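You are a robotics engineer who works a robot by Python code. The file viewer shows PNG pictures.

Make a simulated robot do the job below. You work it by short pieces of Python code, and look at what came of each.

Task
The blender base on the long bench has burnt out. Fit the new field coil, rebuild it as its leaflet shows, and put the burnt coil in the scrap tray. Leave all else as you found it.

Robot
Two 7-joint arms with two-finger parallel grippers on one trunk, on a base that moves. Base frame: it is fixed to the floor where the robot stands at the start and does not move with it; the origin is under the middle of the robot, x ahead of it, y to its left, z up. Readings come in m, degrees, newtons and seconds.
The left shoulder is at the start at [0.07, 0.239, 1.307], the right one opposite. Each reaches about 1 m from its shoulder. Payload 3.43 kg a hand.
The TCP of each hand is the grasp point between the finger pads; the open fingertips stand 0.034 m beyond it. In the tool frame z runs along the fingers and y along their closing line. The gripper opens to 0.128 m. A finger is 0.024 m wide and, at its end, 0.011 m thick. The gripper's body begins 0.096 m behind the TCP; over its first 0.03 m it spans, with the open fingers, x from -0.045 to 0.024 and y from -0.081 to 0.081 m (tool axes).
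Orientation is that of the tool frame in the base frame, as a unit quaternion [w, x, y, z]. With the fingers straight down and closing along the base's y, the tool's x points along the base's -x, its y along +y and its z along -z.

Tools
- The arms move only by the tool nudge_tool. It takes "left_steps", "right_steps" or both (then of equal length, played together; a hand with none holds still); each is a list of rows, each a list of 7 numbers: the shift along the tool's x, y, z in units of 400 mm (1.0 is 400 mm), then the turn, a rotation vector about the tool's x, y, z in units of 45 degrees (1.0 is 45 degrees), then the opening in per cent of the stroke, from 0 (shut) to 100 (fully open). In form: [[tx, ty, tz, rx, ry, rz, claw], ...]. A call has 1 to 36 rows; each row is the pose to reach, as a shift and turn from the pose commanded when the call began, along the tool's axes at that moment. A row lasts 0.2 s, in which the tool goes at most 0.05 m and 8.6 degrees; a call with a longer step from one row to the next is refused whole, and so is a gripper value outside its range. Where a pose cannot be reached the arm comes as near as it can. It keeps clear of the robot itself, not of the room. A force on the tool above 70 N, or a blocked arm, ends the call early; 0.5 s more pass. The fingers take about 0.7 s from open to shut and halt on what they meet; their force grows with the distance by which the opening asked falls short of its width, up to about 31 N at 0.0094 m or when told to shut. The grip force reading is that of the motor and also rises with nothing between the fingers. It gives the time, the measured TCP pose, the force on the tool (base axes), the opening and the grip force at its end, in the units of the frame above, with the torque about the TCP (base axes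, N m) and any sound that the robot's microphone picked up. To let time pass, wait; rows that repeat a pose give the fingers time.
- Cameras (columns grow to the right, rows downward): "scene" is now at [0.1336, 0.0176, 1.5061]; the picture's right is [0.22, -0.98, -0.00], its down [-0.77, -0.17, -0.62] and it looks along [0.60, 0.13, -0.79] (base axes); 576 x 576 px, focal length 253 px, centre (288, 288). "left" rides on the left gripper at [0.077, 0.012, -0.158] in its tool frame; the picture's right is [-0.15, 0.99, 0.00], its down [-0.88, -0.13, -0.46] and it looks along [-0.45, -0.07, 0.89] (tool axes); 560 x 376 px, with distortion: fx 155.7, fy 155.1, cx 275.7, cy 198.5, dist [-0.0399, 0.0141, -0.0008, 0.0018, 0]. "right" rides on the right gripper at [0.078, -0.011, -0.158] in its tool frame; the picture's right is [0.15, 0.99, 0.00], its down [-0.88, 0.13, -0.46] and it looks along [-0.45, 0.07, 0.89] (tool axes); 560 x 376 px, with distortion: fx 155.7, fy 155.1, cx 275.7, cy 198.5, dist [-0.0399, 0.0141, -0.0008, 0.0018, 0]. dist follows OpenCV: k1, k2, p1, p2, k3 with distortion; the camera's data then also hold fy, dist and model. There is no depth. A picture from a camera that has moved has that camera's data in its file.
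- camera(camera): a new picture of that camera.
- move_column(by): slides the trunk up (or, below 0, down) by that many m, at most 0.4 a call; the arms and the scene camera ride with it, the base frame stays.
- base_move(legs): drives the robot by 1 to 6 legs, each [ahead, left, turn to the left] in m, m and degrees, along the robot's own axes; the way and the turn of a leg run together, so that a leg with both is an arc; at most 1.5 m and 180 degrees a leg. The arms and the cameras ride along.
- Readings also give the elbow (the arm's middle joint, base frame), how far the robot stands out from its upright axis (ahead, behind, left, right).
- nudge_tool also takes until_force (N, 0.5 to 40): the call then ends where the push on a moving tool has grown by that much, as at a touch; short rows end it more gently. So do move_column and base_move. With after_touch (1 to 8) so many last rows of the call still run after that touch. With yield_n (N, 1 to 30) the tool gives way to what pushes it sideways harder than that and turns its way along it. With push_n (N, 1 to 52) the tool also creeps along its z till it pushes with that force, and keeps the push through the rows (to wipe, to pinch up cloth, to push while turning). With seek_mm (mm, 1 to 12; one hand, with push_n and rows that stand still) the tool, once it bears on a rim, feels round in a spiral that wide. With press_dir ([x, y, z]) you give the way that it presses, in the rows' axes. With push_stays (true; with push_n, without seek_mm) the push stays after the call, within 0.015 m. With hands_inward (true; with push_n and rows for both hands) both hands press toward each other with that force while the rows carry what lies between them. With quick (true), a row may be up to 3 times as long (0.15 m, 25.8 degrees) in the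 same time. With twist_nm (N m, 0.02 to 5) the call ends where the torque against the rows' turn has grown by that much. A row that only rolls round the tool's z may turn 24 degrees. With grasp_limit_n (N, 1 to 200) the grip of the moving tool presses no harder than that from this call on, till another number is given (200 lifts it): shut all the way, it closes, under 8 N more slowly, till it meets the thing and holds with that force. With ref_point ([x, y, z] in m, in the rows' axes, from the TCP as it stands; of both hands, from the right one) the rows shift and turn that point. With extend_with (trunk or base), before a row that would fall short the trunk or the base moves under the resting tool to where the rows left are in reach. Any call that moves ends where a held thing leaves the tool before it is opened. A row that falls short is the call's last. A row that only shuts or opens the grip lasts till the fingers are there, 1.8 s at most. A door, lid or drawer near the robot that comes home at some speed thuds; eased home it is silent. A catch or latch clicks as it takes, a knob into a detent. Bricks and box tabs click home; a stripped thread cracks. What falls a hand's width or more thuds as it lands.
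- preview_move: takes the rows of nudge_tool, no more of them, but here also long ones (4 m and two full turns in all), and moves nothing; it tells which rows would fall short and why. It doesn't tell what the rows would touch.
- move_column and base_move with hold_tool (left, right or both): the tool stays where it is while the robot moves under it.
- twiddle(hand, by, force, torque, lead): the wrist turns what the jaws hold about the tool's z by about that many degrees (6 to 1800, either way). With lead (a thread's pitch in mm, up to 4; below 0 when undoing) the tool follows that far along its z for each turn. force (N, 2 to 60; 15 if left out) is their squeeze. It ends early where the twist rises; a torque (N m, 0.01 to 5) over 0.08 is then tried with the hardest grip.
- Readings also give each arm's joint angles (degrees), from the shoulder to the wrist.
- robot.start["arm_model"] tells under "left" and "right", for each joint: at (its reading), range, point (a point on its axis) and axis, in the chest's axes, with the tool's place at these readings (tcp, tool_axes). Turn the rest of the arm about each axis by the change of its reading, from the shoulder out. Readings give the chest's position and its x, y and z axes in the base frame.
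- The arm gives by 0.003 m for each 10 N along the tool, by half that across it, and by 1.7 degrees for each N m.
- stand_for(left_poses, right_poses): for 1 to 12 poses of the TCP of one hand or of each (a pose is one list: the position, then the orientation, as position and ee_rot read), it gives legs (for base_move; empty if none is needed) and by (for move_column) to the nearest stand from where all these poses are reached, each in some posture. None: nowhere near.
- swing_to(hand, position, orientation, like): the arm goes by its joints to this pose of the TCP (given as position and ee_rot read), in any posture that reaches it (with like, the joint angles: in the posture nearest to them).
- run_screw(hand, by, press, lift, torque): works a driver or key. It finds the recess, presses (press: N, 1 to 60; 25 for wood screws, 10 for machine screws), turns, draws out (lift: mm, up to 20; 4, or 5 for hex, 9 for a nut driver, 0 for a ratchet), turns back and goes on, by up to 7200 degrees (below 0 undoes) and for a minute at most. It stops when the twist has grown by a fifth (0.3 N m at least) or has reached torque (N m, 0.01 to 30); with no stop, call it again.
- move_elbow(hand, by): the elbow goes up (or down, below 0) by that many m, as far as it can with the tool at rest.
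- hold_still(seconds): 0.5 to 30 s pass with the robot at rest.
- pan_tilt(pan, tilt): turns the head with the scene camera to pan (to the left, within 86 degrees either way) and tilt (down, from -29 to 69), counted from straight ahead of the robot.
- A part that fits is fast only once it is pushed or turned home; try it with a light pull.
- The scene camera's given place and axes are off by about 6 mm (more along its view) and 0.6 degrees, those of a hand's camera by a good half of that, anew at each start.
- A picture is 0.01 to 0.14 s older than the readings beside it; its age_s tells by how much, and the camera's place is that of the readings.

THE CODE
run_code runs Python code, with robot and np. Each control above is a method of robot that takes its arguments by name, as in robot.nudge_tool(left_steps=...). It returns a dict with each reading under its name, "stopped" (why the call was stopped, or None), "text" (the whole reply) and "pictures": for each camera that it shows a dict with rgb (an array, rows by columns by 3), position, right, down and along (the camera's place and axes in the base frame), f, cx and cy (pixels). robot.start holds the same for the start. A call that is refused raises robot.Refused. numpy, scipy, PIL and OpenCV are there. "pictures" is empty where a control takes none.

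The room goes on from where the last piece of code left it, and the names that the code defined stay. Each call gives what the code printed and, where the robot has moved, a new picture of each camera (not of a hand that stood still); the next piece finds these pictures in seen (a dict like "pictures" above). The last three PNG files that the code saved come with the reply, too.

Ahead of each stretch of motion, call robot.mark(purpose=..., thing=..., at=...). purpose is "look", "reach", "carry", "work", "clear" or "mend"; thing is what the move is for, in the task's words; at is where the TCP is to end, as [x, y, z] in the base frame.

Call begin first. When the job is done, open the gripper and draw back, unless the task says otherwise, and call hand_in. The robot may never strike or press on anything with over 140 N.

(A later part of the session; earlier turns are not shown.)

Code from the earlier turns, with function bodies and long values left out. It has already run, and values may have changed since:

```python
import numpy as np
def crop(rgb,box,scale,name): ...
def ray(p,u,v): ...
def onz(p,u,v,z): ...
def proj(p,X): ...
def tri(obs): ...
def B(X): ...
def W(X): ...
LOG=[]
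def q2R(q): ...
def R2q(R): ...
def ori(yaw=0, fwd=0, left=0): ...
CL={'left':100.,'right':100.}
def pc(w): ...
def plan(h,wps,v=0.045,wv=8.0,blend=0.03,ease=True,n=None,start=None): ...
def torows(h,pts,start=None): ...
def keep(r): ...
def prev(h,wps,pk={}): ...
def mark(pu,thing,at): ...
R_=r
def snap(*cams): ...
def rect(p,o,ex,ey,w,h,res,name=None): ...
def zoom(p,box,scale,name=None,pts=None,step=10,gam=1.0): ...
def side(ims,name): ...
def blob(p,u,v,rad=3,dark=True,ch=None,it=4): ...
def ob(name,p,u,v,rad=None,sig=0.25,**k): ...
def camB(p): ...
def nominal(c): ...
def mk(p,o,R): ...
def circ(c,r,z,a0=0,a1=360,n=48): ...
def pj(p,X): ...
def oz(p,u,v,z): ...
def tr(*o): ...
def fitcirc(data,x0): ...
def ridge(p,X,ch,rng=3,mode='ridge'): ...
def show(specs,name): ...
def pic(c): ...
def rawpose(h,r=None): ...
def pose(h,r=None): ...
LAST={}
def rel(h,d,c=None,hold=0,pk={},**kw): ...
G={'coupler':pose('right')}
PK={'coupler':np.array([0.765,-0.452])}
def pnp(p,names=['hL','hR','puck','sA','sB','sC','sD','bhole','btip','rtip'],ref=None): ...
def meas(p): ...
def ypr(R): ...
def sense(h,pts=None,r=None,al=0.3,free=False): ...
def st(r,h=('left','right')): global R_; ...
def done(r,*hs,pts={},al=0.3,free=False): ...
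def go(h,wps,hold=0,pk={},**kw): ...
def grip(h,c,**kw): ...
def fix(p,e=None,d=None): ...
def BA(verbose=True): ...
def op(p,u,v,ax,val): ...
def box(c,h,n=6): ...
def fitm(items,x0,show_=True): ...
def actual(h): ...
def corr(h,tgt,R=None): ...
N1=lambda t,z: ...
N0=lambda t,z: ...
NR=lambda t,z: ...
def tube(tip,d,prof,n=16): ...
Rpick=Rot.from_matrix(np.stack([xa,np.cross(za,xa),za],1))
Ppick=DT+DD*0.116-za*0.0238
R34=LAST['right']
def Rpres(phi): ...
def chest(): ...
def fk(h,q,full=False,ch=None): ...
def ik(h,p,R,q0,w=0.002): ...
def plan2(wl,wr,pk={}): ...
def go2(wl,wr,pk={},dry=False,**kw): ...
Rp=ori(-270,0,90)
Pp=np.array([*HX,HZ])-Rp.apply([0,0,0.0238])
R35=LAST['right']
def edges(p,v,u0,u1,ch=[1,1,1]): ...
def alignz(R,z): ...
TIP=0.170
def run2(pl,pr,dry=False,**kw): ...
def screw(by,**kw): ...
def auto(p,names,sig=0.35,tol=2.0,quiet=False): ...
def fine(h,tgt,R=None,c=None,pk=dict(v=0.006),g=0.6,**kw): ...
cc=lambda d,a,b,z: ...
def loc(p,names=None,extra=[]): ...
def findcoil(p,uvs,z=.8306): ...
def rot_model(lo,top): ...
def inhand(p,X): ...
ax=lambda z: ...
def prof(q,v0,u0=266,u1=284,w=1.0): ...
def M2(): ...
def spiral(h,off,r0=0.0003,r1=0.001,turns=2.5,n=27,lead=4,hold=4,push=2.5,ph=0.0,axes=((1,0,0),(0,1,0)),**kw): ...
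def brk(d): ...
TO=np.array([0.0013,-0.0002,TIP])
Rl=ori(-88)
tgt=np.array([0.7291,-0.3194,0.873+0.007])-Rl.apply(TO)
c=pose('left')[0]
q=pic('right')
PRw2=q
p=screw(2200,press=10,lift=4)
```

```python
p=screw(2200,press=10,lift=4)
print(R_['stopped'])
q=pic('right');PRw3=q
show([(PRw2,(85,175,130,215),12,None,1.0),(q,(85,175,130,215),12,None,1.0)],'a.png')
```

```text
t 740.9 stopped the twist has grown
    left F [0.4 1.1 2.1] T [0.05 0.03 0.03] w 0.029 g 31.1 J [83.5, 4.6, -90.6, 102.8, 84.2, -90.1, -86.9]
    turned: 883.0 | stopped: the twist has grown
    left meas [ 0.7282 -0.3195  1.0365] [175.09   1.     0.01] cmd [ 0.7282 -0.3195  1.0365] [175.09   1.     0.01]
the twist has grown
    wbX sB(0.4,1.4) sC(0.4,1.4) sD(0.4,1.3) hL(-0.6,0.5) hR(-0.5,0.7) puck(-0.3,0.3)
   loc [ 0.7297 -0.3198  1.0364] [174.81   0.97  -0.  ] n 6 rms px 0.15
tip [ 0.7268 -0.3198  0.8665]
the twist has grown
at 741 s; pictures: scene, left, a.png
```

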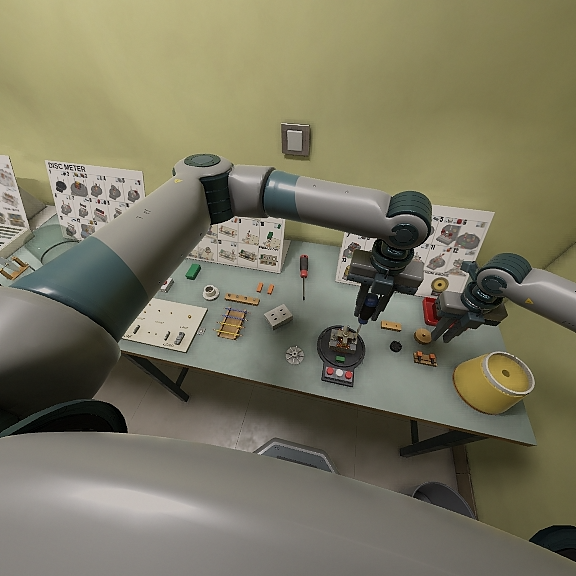

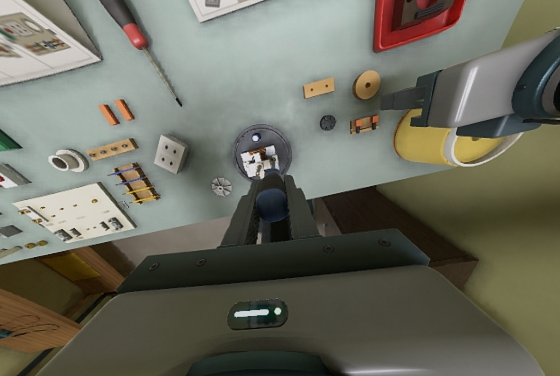

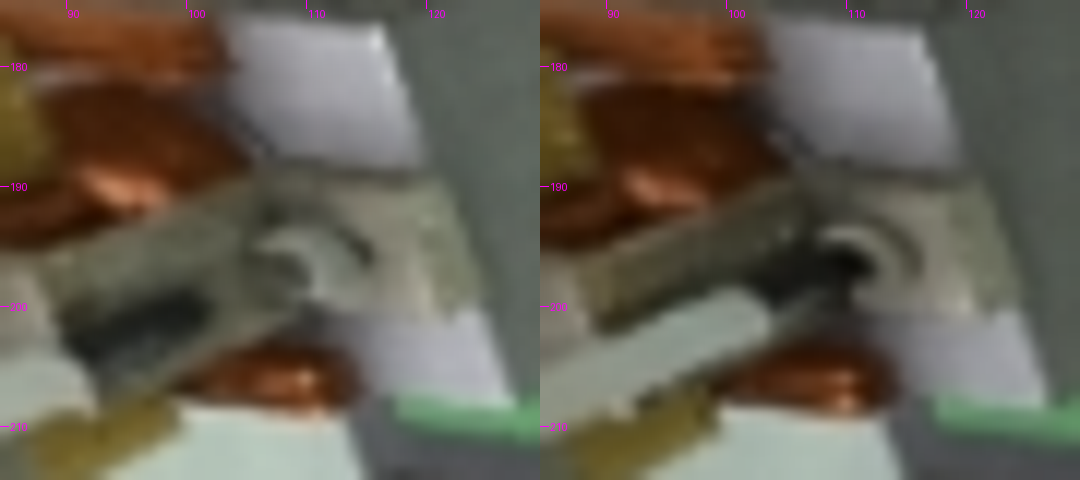

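```python
import linecache
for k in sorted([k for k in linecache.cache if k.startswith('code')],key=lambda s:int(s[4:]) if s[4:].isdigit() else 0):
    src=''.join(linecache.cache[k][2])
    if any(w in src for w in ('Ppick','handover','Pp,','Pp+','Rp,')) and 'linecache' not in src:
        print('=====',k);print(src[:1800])
print(G['handover'],Pp,ypr(Rp),Ppick,ypr(Rpick))
for i in range(33,45):
    x=LOG[i];print(i,B(np.array(x['right_position'])).round(4),x['right_gripper_width'],x['right_joint angles'],B(np.array(x['left_position'])).round(4),x['left_gripper_width'])
```

```text
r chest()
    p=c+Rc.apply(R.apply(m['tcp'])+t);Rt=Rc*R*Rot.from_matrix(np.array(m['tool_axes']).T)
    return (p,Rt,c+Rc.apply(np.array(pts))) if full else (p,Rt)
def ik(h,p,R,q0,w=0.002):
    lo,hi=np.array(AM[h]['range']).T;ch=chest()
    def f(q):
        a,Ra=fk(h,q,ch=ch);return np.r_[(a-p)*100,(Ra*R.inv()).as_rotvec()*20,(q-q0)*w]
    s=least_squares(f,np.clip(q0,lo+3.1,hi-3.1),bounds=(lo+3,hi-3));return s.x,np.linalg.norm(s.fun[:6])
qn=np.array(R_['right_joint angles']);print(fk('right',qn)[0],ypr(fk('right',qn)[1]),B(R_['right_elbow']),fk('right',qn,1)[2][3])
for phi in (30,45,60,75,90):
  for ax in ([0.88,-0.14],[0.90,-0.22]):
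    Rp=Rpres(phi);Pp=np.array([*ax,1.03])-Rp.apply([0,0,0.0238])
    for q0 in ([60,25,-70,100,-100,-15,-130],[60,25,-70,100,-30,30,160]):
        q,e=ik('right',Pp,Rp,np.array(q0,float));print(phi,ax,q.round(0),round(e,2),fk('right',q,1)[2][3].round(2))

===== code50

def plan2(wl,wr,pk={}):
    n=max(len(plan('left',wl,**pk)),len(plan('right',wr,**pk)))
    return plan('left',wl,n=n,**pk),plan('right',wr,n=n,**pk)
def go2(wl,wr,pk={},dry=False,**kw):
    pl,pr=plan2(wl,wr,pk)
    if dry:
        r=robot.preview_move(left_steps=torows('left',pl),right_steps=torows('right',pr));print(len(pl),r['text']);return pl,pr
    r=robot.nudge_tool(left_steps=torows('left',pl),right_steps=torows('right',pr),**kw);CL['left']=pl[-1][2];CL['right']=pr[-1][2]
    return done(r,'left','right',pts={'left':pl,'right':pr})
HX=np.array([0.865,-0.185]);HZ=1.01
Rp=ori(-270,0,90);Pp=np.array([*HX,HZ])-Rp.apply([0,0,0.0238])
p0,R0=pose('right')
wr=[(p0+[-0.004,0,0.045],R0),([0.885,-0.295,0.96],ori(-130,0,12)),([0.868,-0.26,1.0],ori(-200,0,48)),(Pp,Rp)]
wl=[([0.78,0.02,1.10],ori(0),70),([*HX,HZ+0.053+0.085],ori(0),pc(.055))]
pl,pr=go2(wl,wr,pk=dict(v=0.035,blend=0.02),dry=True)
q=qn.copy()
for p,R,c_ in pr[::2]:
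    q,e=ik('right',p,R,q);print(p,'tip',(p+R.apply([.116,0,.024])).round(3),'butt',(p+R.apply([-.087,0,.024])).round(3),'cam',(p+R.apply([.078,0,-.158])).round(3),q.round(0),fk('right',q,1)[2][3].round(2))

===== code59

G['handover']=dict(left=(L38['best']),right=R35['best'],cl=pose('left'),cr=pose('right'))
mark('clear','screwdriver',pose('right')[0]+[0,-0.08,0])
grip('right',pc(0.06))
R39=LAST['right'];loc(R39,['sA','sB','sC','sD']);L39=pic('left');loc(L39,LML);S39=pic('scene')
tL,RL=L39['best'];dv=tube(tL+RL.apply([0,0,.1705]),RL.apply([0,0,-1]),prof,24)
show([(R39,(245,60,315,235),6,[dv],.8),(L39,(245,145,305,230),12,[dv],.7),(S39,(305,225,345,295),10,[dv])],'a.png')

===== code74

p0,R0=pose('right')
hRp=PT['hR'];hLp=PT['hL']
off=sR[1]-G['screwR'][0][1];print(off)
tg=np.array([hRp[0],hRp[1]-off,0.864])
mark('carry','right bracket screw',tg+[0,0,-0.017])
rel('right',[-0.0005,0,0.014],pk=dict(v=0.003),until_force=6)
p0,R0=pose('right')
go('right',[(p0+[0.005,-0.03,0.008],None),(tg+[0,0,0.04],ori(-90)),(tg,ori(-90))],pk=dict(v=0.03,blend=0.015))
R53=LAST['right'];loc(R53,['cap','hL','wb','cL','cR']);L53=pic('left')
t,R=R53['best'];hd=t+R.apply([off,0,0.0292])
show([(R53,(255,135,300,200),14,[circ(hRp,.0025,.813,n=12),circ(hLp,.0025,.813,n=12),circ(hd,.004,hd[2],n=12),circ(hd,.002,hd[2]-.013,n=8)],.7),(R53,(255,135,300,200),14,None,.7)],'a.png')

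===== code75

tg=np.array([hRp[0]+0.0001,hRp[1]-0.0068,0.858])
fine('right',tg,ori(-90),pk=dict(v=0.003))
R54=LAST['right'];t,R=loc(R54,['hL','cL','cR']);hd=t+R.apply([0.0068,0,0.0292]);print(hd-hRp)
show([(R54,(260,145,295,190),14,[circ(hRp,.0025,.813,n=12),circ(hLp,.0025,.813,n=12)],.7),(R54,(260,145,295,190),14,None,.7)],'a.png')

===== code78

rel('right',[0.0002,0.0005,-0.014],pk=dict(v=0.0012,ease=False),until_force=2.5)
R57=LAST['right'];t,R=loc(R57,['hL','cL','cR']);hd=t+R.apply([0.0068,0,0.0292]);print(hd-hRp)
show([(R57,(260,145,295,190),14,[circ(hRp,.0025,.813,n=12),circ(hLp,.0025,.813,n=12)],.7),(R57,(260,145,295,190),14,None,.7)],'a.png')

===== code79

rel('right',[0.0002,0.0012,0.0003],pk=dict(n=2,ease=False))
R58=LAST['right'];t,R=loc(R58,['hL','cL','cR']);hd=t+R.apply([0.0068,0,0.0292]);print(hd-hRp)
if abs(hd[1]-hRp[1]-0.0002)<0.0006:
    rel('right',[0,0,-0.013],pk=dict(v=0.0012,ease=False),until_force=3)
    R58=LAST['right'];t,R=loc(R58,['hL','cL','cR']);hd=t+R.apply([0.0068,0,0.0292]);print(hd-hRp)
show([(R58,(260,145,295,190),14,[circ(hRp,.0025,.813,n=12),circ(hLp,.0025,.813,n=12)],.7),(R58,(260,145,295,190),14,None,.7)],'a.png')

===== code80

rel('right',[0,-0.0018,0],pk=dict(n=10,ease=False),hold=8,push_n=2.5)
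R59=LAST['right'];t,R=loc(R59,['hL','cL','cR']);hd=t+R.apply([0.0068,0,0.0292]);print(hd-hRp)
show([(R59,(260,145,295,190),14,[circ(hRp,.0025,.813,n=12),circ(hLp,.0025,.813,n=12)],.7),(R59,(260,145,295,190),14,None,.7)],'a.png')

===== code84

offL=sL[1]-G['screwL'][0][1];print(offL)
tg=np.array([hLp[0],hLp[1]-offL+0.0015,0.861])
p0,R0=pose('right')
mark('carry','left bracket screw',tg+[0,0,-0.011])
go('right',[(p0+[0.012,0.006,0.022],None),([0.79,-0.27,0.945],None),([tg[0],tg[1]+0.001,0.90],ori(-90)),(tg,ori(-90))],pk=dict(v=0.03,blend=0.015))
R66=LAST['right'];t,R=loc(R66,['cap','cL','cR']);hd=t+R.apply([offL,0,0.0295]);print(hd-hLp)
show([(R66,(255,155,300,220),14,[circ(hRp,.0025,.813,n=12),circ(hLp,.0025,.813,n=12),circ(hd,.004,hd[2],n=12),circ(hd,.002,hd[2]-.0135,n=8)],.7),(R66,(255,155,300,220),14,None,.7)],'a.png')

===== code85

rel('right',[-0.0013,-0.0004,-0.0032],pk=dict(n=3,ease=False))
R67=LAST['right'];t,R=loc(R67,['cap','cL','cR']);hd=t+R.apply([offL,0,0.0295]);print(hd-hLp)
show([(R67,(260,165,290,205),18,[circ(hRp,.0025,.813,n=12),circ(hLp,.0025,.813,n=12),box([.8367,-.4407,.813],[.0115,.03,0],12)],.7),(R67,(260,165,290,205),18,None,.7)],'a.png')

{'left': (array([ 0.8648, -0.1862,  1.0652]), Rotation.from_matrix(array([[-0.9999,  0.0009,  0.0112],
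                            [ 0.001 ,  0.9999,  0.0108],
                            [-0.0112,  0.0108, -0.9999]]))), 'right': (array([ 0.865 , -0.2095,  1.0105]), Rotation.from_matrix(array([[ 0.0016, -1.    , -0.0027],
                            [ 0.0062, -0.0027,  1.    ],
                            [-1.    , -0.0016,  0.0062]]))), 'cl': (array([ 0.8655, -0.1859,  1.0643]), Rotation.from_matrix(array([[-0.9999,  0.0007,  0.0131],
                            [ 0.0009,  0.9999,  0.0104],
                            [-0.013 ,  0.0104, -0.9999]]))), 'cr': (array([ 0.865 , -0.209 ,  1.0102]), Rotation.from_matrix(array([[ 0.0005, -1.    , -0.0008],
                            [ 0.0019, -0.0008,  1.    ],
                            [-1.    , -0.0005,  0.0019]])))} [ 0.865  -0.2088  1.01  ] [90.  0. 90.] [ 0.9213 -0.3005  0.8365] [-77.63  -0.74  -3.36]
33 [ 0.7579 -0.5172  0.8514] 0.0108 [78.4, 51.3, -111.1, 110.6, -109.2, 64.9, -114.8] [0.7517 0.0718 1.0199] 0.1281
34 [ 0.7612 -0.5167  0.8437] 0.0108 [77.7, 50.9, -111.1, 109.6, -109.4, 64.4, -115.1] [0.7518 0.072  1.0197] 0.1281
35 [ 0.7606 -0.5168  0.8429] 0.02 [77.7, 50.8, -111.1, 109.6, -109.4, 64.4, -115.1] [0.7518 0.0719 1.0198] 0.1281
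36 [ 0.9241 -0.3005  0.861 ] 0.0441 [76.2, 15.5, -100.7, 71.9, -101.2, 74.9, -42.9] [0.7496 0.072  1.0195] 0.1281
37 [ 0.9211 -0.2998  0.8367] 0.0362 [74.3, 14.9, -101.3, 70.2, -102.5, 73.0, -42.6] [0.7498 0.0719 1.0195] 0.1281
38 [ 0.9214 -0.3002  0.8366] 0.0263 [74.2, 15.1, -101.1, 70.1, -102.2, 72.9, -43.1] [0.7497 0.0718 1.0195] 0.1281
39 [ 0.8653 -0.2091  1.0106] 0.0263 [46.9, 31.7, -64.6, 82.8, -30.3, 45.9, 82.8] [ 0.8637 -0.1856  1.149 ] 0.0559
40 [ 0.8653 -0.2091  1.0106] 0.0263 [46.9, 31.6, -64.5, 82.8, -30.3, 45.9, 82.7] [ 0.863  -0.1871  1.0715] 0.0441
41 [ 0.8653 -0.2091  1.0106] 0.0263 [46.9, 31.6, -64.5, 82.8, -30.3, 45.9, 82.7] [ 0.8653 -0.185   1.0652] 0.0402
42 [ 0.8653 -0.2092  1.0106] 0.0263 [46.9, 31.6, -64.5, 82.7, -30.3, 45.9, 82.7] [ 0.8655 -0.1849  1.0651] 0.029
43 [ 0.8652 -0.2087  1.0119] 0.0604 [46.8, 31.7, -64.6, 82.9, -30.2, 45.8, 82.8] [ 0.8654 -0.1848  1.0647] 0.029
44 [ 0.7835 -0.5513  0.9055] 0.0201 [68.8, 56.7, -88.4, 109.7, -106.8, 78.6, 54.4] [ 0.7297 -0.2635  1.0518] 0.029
at 741 s; pictures: none, as the robot has not moved
```

```python
for k in sorted([k for k in linecache.cache if k.startswith('code') and k[4:].isdigit()],key=lambda s:int(s[4:])):
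    for l in linecache.cache[k][2]:
        if l.startswith('prof=') : print(k,l);dprof=eval(l.split('=',1)[1].split(';')[0])
HL,HRl=G['handover']['left'];HR_,HRr=G['handover']['right']
c,Rc0=pose('left')
wl=[(c+[0,0,0.014],None),((0.735,-0.320,1.085),ori(195)),((0.80,-0.285,1.085),ori(250)),((0.85,-0.21,1.072),ori(310)),((0.8648,-0.1855,1.0655),ori(360))]
pl_=plan('left',wl,v=0.03,blend=0.012)
pre=np.array([0.865,-0.275,1.0103])
wr=[([0.835,-0.43,0.975],ori(-228,0,48),pc(.04)),(pre+[0,-0.02,0],Rp,pc(.05)),(pre,Rp,pc(.05))]
pr=plan('right',wr,v=0.035,blend=0.02)
print(len(pl_),len(pr))
pr=[(pose('right')[0],pose('right')[1],CL['right'])]*(len(pl_)-len(pr))+pr
for a_,b_ in zip(pl_,pr): print(a_[0].round(3),ypr(a_[1])[0],b_[0].round(3),'tips',(b_[0]+b_[1].apply([0,0,.033])).round(3),'cam',(b_[0]+b_[1].apply([.078,0,-.158])).round(3))
run2(pl_,pr,dry=True)
```

```text
code45 prof=[(0,0.0002),(.012,.0025),(.1,.0025),(.106,.012),(.123,.011),(.145,.0148),(.165,.015),(.19,.015),(.2,.008)]

code56 prof=[(0,0.0002),(.015,.0025),(.1,.0025),(.107,.013),(.125,.0122),(.145,.0152),(.165,.0158),(.19,.0158),(.2,.011)]

26 19
[ 0.728 -0.319  1.05 ] 175.21 [ 0.785 -0.55   0.905] tips [ 0.785 -0.55   0.872] cam [ 0.863 -0.55   1.063]
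[ 0.731 -0.32   1.064] -177.1 [ 0.785 -0.55   0.905] tips [ 0.785 -0.55   0.872] cam [ 0.863 -0.55   1.063]
[ 0.734 -0.32   1.077] -169.41 [ 0.785 -0.55   0.905] tips [ 0.785 -0.55   0.872] cam [ 0.863 -0.55   1.063]
[ 0.739 -0.318  1.084] -161.72 [ 0.785 -0.55   0.905] tips [ 0.785 -0.55   0.872] cam [ 0.863 -0.55   1.063]
[ 0.748 -0.313  1.085] -154.02 [ 0.785 -0.55   0.905] tips [ 0.785 -0.55   0.872] cam [ 0.863 -0.55   1.063]
[ 0.757 -0.308  1.085] -146.32 [ 0.785 -0.55   0.905] tips [ 0.785 -0.55   0.872] cam [ 0.863 -0.55   1.063]
[ 0.766 -0.303  1.085] -138.61 [ 0.785 -0.55   0.905] tips [ 0.785 -0.55   0.872] cam [ 0.863 -0.55   1.063]
[ 0.775 -0.298  1.085] -130.91 [ 0.788 -0.543  0.909] tips [ 0.787 -0.542  0.876] cam [ 0.869 -0.554  1.065]
[ 0.784 -0.293  1.085] -123.21 [ 0.793 -0.53   0.916] tips [ 0.792 -0.525  0.884] cam [ 0.878 -0.561  1.068]
[ 0.793 -0.288  1.085] -115.51 [ 0.799 -0.517  0.924] tips [ 0.797 -0.509  0.892] cam [ 0.886 -0.568  1.068]
[ 0.801 -0.282  1.084] -107.81 [ 0.805 -0.503  0.932] tips [ 0.802 -0.493  0.901] cam [ 0.892 -0.575  1.067]
[ 0.808 -0.273  1.083] -100.11 [ 0.81 -0.49  0.94] tips [ 0.807 -0.476  0.91 ] cam [ 0.895 -0.58   1.065]
[ 0.815 -0.263  1.081] -92.41 [ 0.816 -0.477  0.948] tips [ 0.813 -0.46   0.919] cam [ 0.897 -0.585  1.061]
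[ 0.821 -0.253  1.08 ] -84.71 [ 0.821 -0.463  0.956] tips [ 0.819 -0.444  0.929] cam [ 0.896 -0.588  1.055]
[ 0.827 -0.244  1.078] -77.01 [ 0.827 -0.45   0.963] tips [ 0.825 -0.428  0.938] cam [ 0.894 -0.589  1.049]
[ 0.834 -0.234  1.076] -69.31 [ 0.832 -0.436  0.971] tips [ 0.832 -0.413  0.948] cam [ 0.89  -0.587  1.041]
[ 0.84  -0.225  1.075] -61.61 [ 0.837 -0.421  0.977] tips [ 0.836 -0.395  0.956] cam [ 0.889 -0.581  1.03 ]
[ 0.846 -0.215  1.073] -53.91 [ 0.841 -0.404  0.982] tips [ 0.839 -0.377  0.963] cam [ 0.891 -0.569  1.016]
[ 0.851 -0.209  1.072] -46.2 [ 0.845 -0.387  0.986] tips [ 0.843 -0.358  0.97 ] cam [ 0.891 -0.556  1.001]
[ 0.853 -0.204  1.071] -38.5 [ 0.848 -0.37   0.991] tips [ 0.846 -0.34   0.978] cam [ 0.89  -0.541  0.987]
[ 0.856 -0.201  1.07 ] -30.8 [ 0.852 -0.353  0.995] tips [ 0.85  -0.322  0.985] cam [ 0.887 -0.524  0.973]
[ 0.858 -0.197  1.069] -23.1 [ 0.856 -0.336  1.   ] tips [ 0.854 -0.304  0.993] cam [ 0.882 -0.505  0.959]
[ 0.86  -0.193  1.068] -15.4 [ 0.86  -0.319  1.004] tips [ 0.858 -0.286  1.   ] cam [ 0.876 -0.485  0.947]
[ 0.863 -0.189  1.067] -7.7 [ 0.864 -0.302  1.009] tips [ 0.863 -0.269  1.007] cam [ 0.868 -0.462  0.936]
[ 0.864 -0.187  1.066] -2.31 [ 0.865 -0.285  1.01 ] tips [ 0.865 -0.252  1.01 ] cam [ 0.865 -0.443  0.932]
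[ 0.865 -0.186  1.066] 0.0 [ 0.865 -0.275  1.01 ] tips [ 0.865 -0.242  1.01 ] cam [ 0.865 -0.433  0.932]
26 every row is in reach
at 741 s; pictures: scene
```

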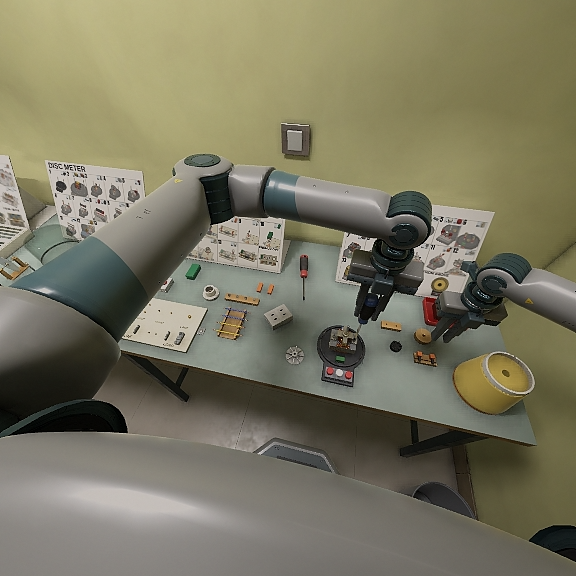

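```python
mark('carry','screwdriver',[0.8648,-0.1855,1.0655])
r=run2(pl_,pr)
pL=LAST['left'];pR=LAST['right'];loc(pL,['wb','sA','sB','sC','sD','hL','hR','puck']);loc(pR,['sA','sB','sC','sD'])
tL,RL=pL['best'];dv=tube(tL+RL.apply(TO),RL.apply([0,0,-1]),dprof,24)
print('collar',inhand(pL,[0.0006,0,0.055]))
show([(pR,(235,60,325,235),5,[dv],.8),(pL,(245,145,305,230),10,[dv],.7)],'a.png')
```

```text
t 747.6 stopped 
    left F [-0.3  0.8 -1.6] T [-0.01 -0.01  0.03] w 0.029 g 31.1 J [83.5, 19.1, -83.2, 92.5, 84.0, -94.6, 72.7]
    right F [-0.4  1.4  0.5] T [ 0.02 -0.01 -0.01] w 0.0493 g 0.0 J [39.4, 33.5, -51.6, 80.5, -38.6, 56.5, 86.4]
    left meas [ 0.865  -0.1829  1.065 ] [ 0.07  0.27 -0.13] cmd [ 0.8649 -0.1847  1.0653] [ 0.02  0.08 -0.04]
    right meas [ 0.8651 -0.2757  1.0089] [90.22  0.23 89.95] cmd [ 0.865  -0.2752  1.0099] [90.07  0.07 89.99]
    wb(1.0,1.1) sA(0.4,0.5) sB(0.4,0.5) sC(0.4,0.5) sD(0.4,0.5) hL(0.7,0.2) hR(1.0,0.3) puckX
   loc [ 0.8641 -0.1836  1.0656] [ 0.06  0.3  -0.19] n 7 rms px 0.09
    sA(-0.3,-0.1) sB(-0.2,-0.2) sCX sD(-0.0,-0.0)
   loc [ 0.8648 -0.2757  1.009 ] [90.22  0.23 89.95] n 3 rms px 0.08
collar [ 0.8632 -0.1838  1.0106]
at 748 s; pictures: scene, right, left, a.png
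```

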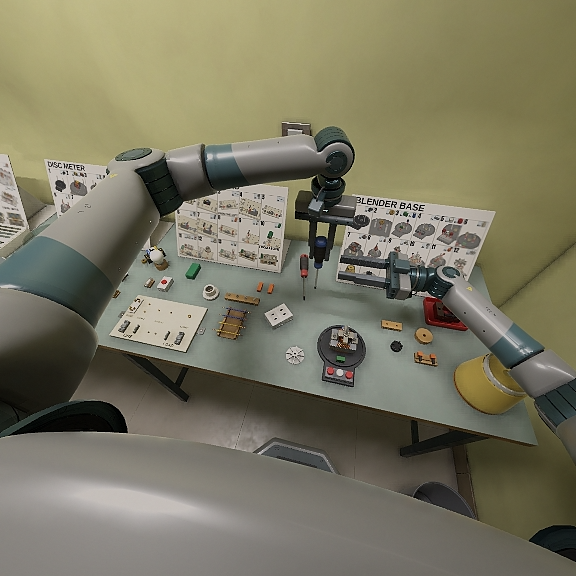

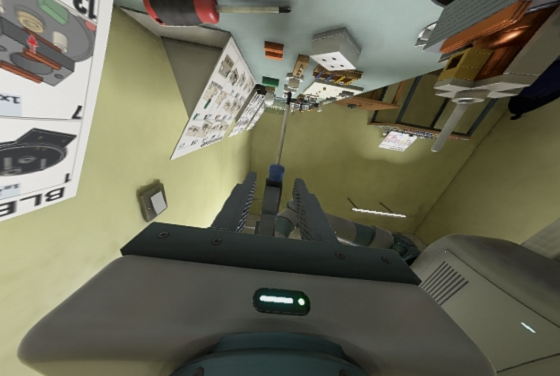

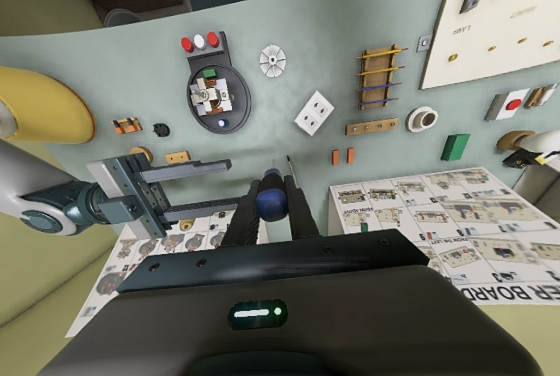

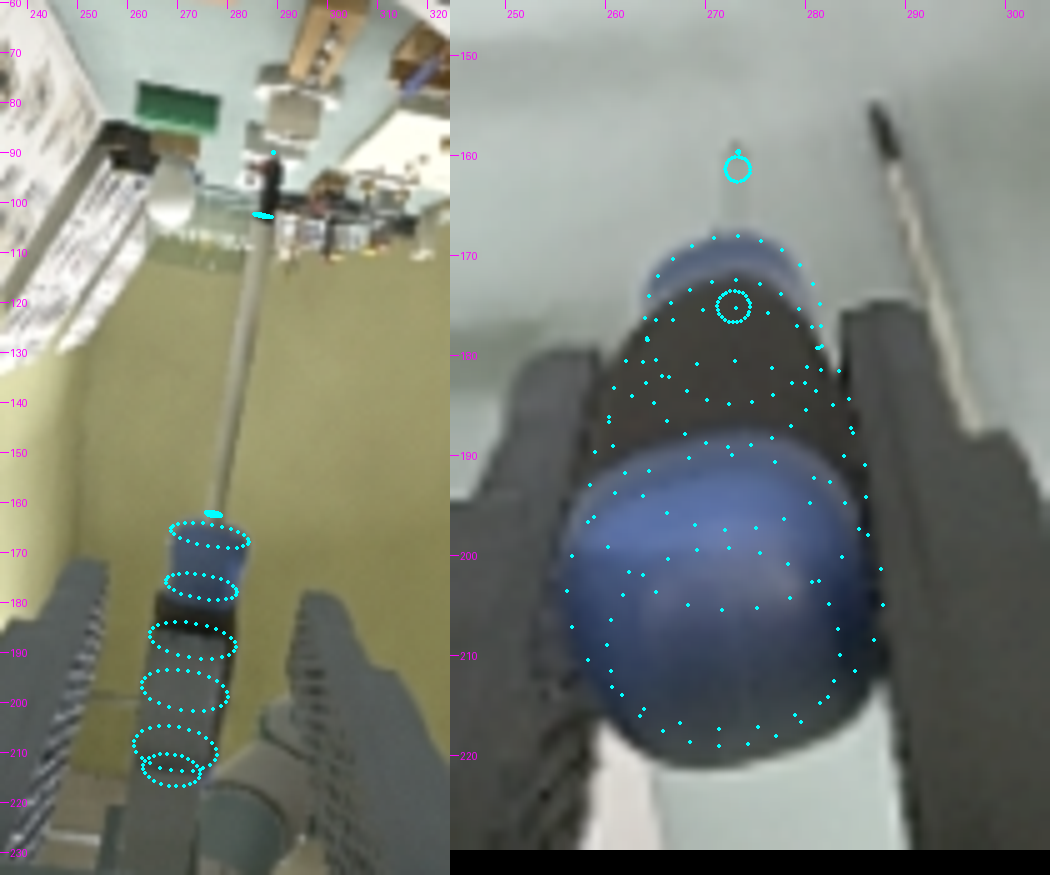

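```python
tg=np.array([0.8635,-0.2075,1.0110])
mark('reach','screwdriver',tg)
r=fine('right',tg,c=pc(0.042),pk=dict(v=0.015),until_force=5)
pR=LAST['right'];loc(pR,['sA','sB','sD'])
dv=tube(tL+RL.apply(TO),RL.apply([0,0,-1]),dprof,24)
show([(pR,(235,50,325,245),4.5,[dv],.8),(R35,(235,50,325,245),4.5,None,.8)],'a.png')
```

```text
t 750.9 stopped 
    right F [ 0.2 -0.5  0. ] T [ 0.    0.   -0.03] w 0.043 g 0.1 J [40.9, 28.4, -54.9, 81.7, -41.3, 50.2, 88.6]
    right meas [ 0.8624 -0.207   1.0109] [90.04  0.19 90.13] cmd [ 0.8632 -0.2072  1.0114] [90.06  0.1  90.03]
    sA(-0.3,0.2) sB(-0.3,0.2) sD(-0.4,0.2)
   loc [ 0.8621 -0.2071  1.0107] [90.03  0.2  90.12] n 3 rms px 0.04
at 751 s; pictures: scene, right, a.png
```

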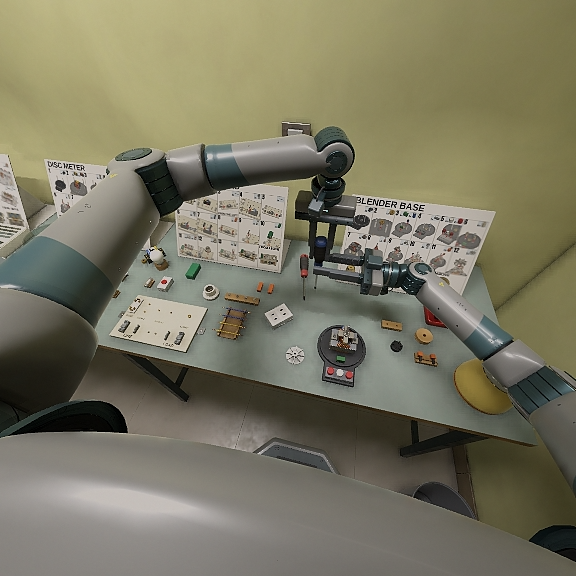

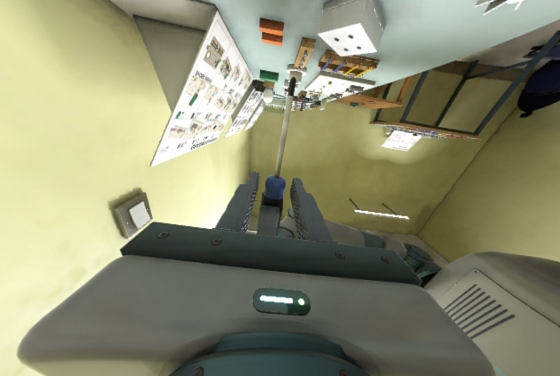

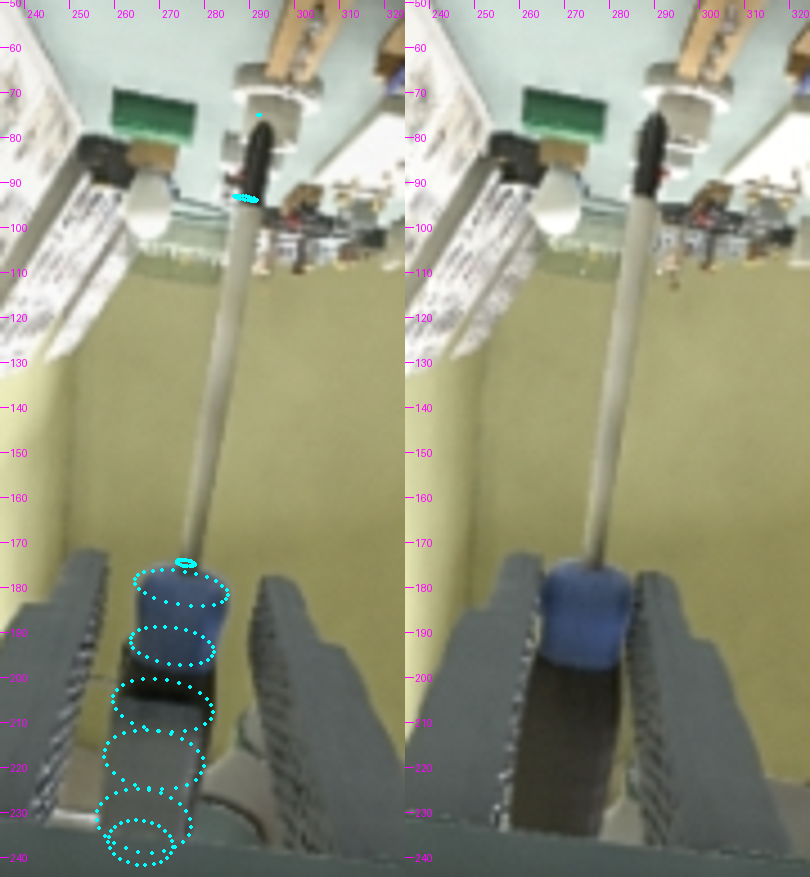

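```python
r=grip('right',0)
if 0.023<r['right_gripper_width']<0.029:
    mark('clear','screwdriver',[0.78,0.02,1.12])
    r=grip('left',pc(0.055))
pR=pic('right');PD1=pR
show([(pR,(235,50,325,245),4.5,None,.8),(R35,(235,50,325,245),4.5,None,.8)],'a.png')
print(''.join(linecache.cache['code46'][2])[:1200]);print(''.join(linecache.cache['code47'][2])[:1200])
```

```text
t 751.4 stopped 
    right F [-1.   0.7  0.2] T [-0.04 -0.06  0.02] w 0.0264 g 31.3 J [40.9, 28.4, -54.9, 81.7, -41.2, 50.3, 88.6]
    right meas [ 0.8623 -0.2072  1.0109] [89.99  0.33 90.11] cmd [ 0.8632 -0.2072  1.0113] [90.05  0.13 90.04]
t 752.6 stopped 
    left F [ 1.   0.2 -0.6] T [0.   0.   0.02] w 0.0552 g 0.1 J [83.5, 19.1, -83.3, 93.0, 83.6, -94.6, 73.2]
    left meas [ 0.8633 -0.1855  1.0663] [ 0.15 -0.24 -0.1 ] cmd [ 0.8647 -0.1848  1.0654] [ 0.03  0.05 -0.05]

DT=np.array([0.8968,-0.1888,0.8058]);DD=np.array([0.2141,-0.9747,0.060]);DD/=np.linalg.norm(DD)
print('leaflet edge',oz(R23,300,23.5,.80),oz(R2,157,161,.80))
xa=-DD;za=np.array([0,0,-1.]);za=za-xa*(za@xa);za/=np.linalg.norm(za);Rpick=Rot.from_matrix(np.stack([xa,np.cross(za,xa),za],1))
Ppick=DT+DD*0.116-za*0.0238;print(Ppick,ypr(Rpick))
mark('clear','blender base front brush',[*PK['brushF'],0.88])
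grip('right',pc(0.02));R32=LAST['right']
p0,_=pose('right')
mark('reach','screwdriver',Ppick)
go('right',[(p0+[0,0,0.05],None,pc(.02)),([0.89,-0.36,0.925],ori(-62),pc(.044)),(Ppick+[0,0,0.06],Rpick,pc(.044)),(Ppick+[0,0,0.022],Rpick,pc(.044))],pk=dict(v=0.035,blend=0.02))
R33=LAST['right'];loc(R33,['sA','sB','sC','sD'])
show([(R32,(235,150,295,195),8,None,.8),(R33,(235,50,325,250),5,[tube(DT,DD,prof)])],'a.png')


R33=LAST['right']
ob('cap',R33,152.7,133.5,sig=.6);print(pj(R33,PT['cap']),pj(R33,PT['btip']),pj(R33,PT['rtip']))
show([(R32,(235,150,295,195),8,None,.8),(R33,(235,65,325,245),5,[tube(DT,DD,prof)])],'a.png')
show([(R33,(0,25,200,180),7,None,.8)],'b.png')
at 753 s; pictures: scene, right, left, a.png
```

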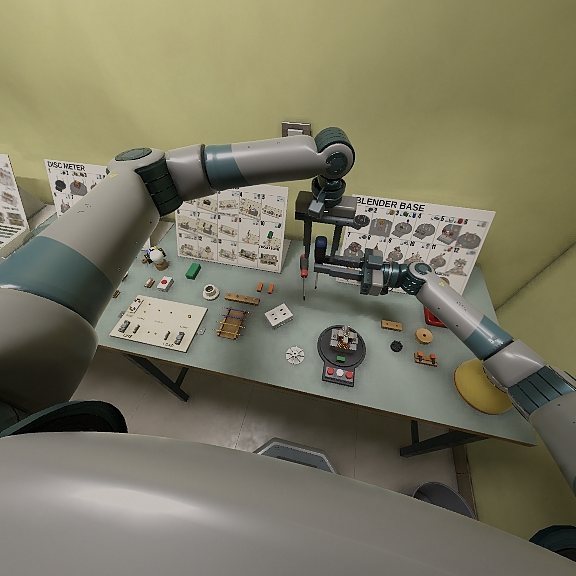

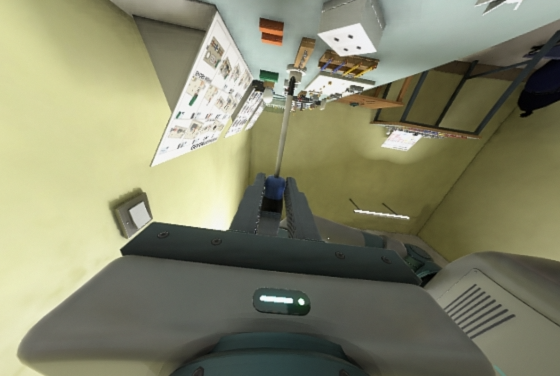

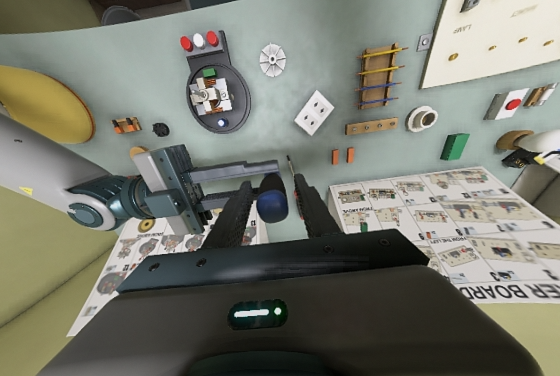

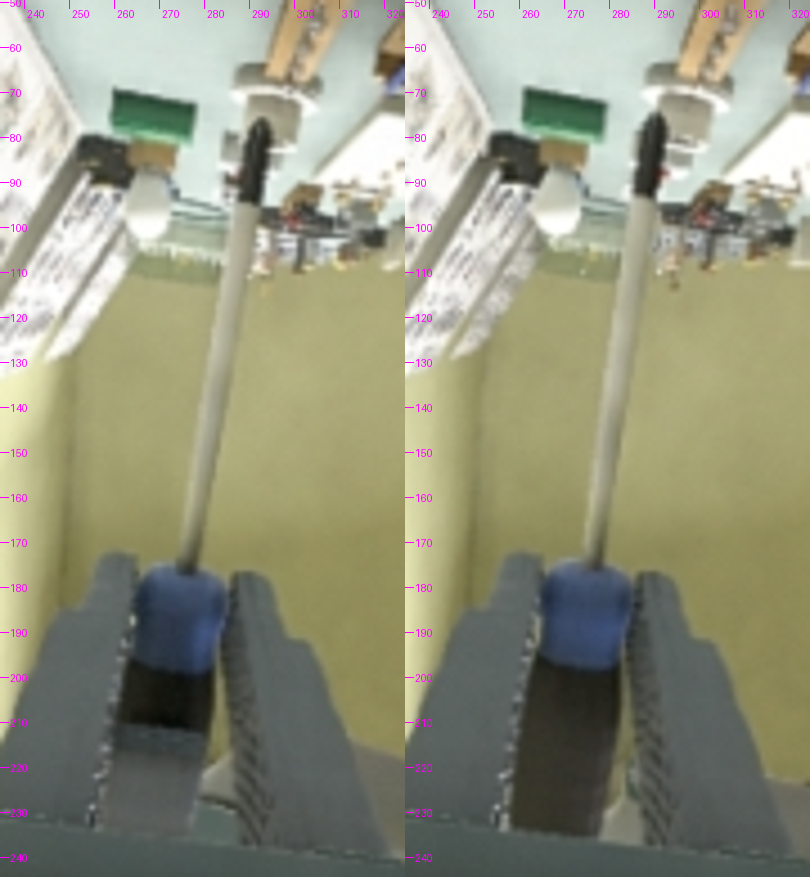

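```python
c,Rc0=pose('left')
pl_=plan('left',[(c+[0,0,0.09],None,pc(0.06)),((0.78,0.0,1.14),ori(0),90),((0.72,0.08,1.10),ori(0),100)],v=0.035,blend=0.02)
wr=[([0.868,-0.26,1.0],ori(-200,0,48)),([0.885,-0.295,0.96],ori(-130,0,12)),(Ppick+[-0.004,0,0.05],Rpick),(Ppick+[0,0,0.010],Rpick)]
pr=plan('right',wr,v=0.03,blend=0.015)
pr=[(pose('right')[0],pose('right')[1],CL['right'])]*4+pr
print(len(pl_),len(pr))
pl_=pl_+[pl_[-1]]*(len(pr)-len(pl_))
for a_,b_ in zip(pl_[::2],pr[::2]): print(a_[0].round(3),b_[0].round(3),'tip',(b_[0]+b_[1].apply([.116,0,.024])).round(3),'butt',(b_[0]+b_[1].apply([-.087,0,.024])).round(3),'cam',(b_[0]+b_[1].apply([.078,0,-.158])).round(3))
run2(pl_,pr,dry=True)
```

```text
14 34
[ 0.865 -0.185  1.082] [ 0.863 -0.207  1.011] tip [ 0.863 -0.183  0.895] butt [ 0.863 -0.183  1.098] cam [ 0.864 -0.365  0.933]
[ 0.864 -0.184  1.144] [ 0.863 -0.207  1.011] tip [ 0.863 -0.183  0.895] butt [ 0.863 -0.183  1.098] cam [ 0.864 -0.365  0.933]
[ 0.842 -0.135  1.151] [ 0.863 -0.21   1.011] tip [ 0.87  -0.189  0.894] butt [ 0.858 -0.183  1.097] cam [ 0.872 -0.37   0.938]
[ 0.815 -0.077  1.146] [ 0.864 -0.22   1.009] tip [ 0.896 -0.212  0.895] butt [ 0.837 -0.185  1.087] cam [ 0.9   -0.386  0.961]
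[ 0.789 -0.019  1.142] [ 0.865 -0.23   1.006] tip [ 0.921 -0.233  0.902] butt [ 0.818 -0.189  1.072] cam [ 0.923 -0.396  0.99 ]
[0.756 0.032 1.124] [ 0.866 -0.241  1.004] tip [ 0.945 -0.249  0.916] butt [ 0.803 -0.197  1.051] cam [ 0.938 -0.401  1.023]
[0.725 0.073 1.104] [ 0.867 -0.251  1.002] tip [ 0.964 -0.261  0.935] butt [ 0.792 -0.209  1.028] cam [ 0.944 -0.4    1.057]
[0.72 0.08 1.1 ] [ 0.869 -0.26   0.997] tip [ 0.979 -0.266  0.954] butt [ 0.786 -0.224  1.002] cam [ 0.945 -0.392  1.086]
[0.72 0.08 1.1 ] [ 0.872 -0.268  0.991] tip [ 0.986 -0.254  0.961] butt [ 0.784 -0.251  0.981] cam [ 0.96  -0.371  1.103]
[0.72 0.08 1.1 ] [ 0.875 -0.275  0.983] tip [ 0.987 -0.239  0.964] butt [ 0.788 -0.279  0.962] cam [ 0.967 -0.345  1.116]
[0.72 0.08 1.1 ] [ 0.879 -0.282  0.975] tip [ 0.982 -0.225  0.964] butt [ 0.798 -0.308  0.945] cam [ 0.964 -0.317  1.125]
[0.72 0.08 1.1 ] [ 0.882 -0.289  0.967] tip [ 0.971 -0.212  0.961] butt [ 0.813 -0.335  0.931] cam [ 0.952 -0.29   1.129]
[0.72 0.08 1.1 ] [ 0.887 -0.295  0.955] tip [ 0.958 -0.2    0.949] butt [ 0.834 -0.358  0.919] cam [ 0.935 -0.265  1.122]
[0.72 0.08 1.1 ] [ 0.896 -0.297  0.935] tip [ 0.94  -0.187  0.923] butt [ 0.862 -0.374  0.903] cam [ 0.929 -0.244  1.1  ]
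[0.72 0.08 1.1 ] [ 0.905 -0.298  0.914] tip [ 0.919 -0.182  0.895] butt [ 0.893 -0.384  0.887] cam [ 0.918 -0.227  1.075]
[0.72 0.08 1.1 ] [ 0.914 -0.3    0.893] tip [ 0.899 -0.186  0.865] butt [ 0.926 -0.387  0.872] cam [ 0.904 -0.217  1.048]
[0.72 0.08 1.1 ] [ 0.92  -0.3    0.855] tip [ 0.896 -0.189  0.824] butt [ 0.939 -0.387  0.837] cam [ 0.902 -0.215  1.008]
34 every row is in reach
at 753 s; pictures: scene
```

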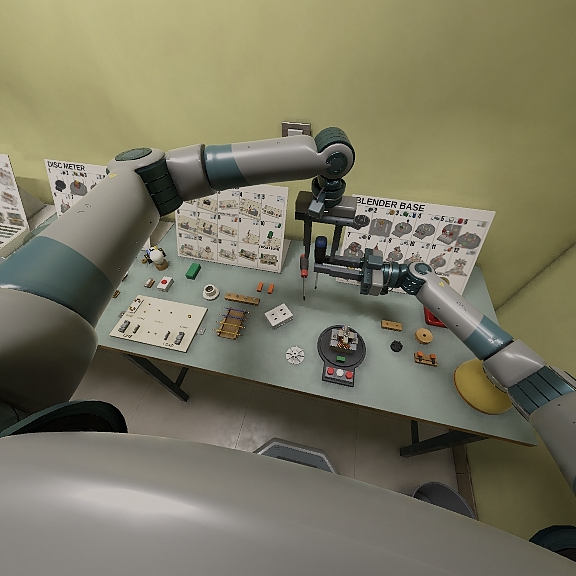

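```python
mark('carry','screwdriver',Ppick)
r=run2(pl_,pr)
p=LAST['right'];loc(p,['sA','sB','sC','sD'])
r=fine('right',Ppick+[0,0,-0.003],pk=dict(v=0.002,ease=False),until_force=2.5)
p=LAST['right'];PD2=p;loc(p,['sA','sB','sC','sD'])
show([(p,(235,50,325,245),4.5,None,.8),(R34,(235,50,325,245),4.5,None,.8)],'a.png')
```

```text
t 760.8 stopped 
    left F [-0.3 -0.2 -0.2] T [-0.    0.04  0.  ] w 0.1278 g 0.2 J [81.3, 60.2, -77.2, 128.3, 89.5, -96.7, 68.0]
    right F [-0.9 -0.  -0.5] T [-0.    0.03 -0.01] w 0.0264 g 31.6 J [71.0, 15.5, -95.5, 70.0, -106.9, 76.2, -44.2]
    left meas [0.7175 0.0793 1.098 ] [ 0.53  0.13 -0.05] cmd [0.7193 0.0798 1.0994] [ 0.16  0.04 -0.02]
    right meas [ 0.9221 -0.3015  0.8485] [-77.72  -0.9   -3.33] cmd [ 0.9216 -0.3008  0.8471] [-77.66  -0.79  -3.35]
    
   no landmarks
t 763.1 stopped stopped in row 8 (right hand): the force on the tool changed by as much as was asked; the 
    right F [0.2 0.6 0.2] T [-0.07  0.01 -0.04] w 0.0264 g 31.2 J [70.1, 14.9, -95.9, 68.8, -107.4, 75.3, -44.4]
    right meas [ 0.9214 -0.3009  0.8356] [-77.75  -0.81  -3.4 ] cmd [ 0.9212 -0.3004  0.8356] [-77.69  -0.79  -3.37]
    
   no landmarks
at 763 s; pictures: scene, right, left, a.png
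```

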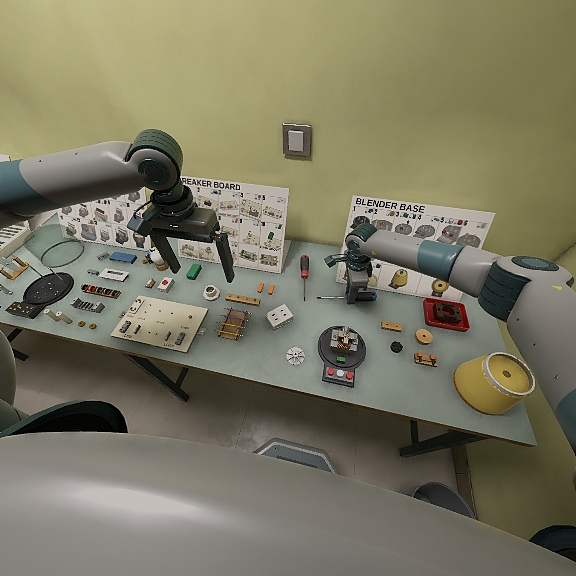

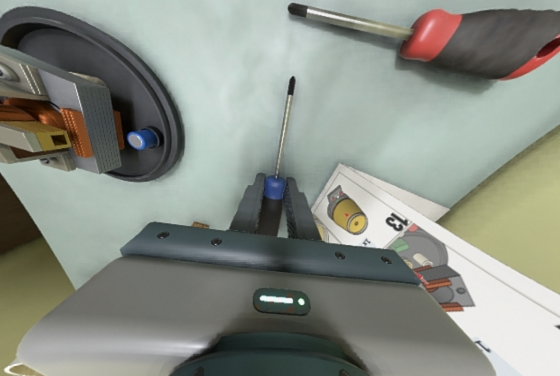

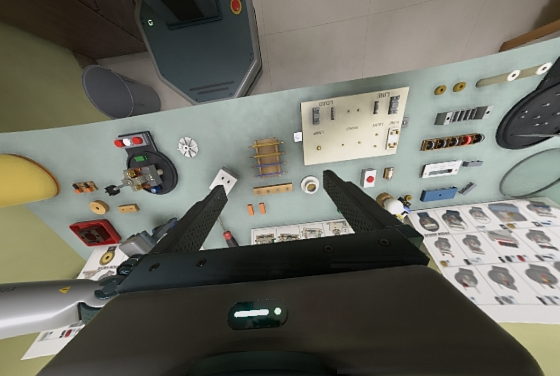

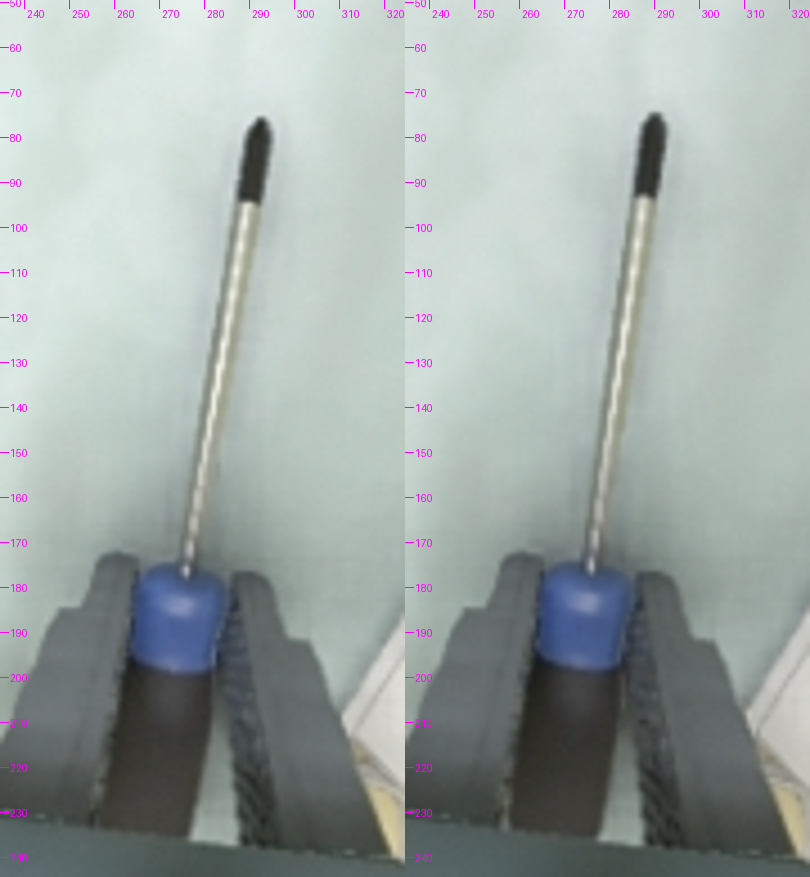

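```python
for k in ['R%d'%i for i in range(17,34)]:
    if k in globals():
        q=globals()[k];t_,R_q=q.get('best') or meas(q);print(k,t_,ypr(R_q))
print({k:(v[0],ypr(v[1])) for k,v in G.items() if isinstance(v,tuple) and 'brush' in k},PK)
mark('clear','screwdriver',Ppick+[0,0,0.06])
r=grip('right',pc(0.04))
PD3=LAST['right']
c,Rc0=pose('right')
mark('reach','rear brush',[0.7601,-0.552,0.8441])
r=go('right',[(c+[0,0,0.05],None,None),((0.86,-0.42,0.925),ori(-120),pc(0.03)),((0.768,-0.545,0.905),ori(-175),pc(0.022)),((0.7601,-0.552,0.885),ori(-180),pc(0.021)),((0.7601,-0.552,0.866),ori(-180),pc(0.021))],pk=dict(v=0.035,blend=0.012))
p=LAST['right'];PBr0=p;loc(p,['hL','hR','puck','cap'])
show([(p,(235,150,305,205),12,None,0.9)],'a.png')
```

```text
R17 [ 0.6755 -0.1594  0.8463] [-179.59   -0.19    0.11]
R18 [ 0.6752 -0.1599  0.834 ] [-179.64   -0.09    0.12]
R19 [ 0.6757 -0.1607  0.8329] [-179.6    -0.08    0.03]
R20 [ 0.769  -0.2916  0.9193] [180.     0.18  -0.02]
R21 [ 0.7698 -0.29    0.9063] [179.99  -0.14  -0.02]
R22 [ 0.7741 -0.2901  0.9057] [179.97  -0.07  -0.01]
R23 [ 0.7968 -0.2897  0.9069] [179.94  -0.12  -0.03]
R24 [ 0.7587 -0.5523  0.853 ] [179.92  -0.1   -0.02]
R25 [ 0.7602 -0.5518  0.8441] [-180.     -0.12   -0.01]
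R26 [ 0.7612 -0.5531  0.8441] [-179.99   -0.15   -0.02]
R27 [ 0.6899 -0.291   0.9192] [179.93   0.2   -0.14]
R28 [ 0.6873 -0.2899  0.906 ] [179.91  -0.21  -0.09]
R29 [ 0.6603 -0.2914  0.9058] [179.92  -0.24  -0.08]
R30 [ 0.7588 -0.5169  0.8514] [-0.04  0.   -0.05]
R31 [ 0.7611 -0.5168  0.8436] [-0.02  0.04 -0.06]
R32 [ 0.7607 -0.5166  0.8431] [-0.05  0.14 -0.1 ]
R33 [ 0.9227 -0.2995  0.861 ] [-77.28  -0.61  -3.51]
{'brushR': (array([ 0.7696, -0.2901,  0.906 ]), array([179.98,  -0.14,  -0.02])), 'brushR_park': (array([ 0.7601, -0.552 ,  0.8441]), array([-180.  ,   -0.12,   -0.01])), 'brushF': (array([ 0.6872, -0.29  ,  0.9058]), array([179.9 ,  -0.21,  -0.08])), 'brushF_park': (array([ 0.7611, -0.5169,  0.8437]), array([-0.03,  0.04, -0.06]))} {'coupler': array([ 0.765, -0.452]), 'housing': array([ 0.7  , -0.675]), 'fan': array([ 0.675, -0.16 ]), 'brushR': array([ 0.759, -0.552]), 'brushF': array([ 0.7602, -0.517 ]), 'bracket': array([ 0.866, -0.29 ])}
t 763.8 stopped 
    right F [ 0.2  0.4 -0.2] T [-0.02  0.03 -0.01] w 0.0402 g 0.1 J [70.1, 14.8, -95.9, 68.5, -107.3, 75.4, -44.5]
    right meas [ 0.9208 -0.3009  0.8352] [-77.75  -0.81  -3.47] cmd [ 0.9212 -0.3005  0.8356] [-77.69  -0.79  -3.38]
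t 768.2 stopped 
    right F [-0.7  0.2  0.3] T [ 0.02 -0.01 -0.01] w 0.0207 g 0.0 J [60.1, 56.6, -86.1, 109.1, -113.0, 75.6, 54.9]
    right meas [ 0.759  -0.5531  0.8659] [-179.97    0.09   -0.06] cmd [ 0.7598 -0.5523  0.866 ] [-179.99    0.03   -0.02]
    hL(-0.2,1.1) hR(-0.3,1.0) puck(-0.4,1.0) cap(1.0,0.9)
   loc [ 0.7601 -0.5535  0.8663] [180.     0.09  -0.03] n 4 rms px 0.1
at 768 s; pictures: scene, right, a.png
```

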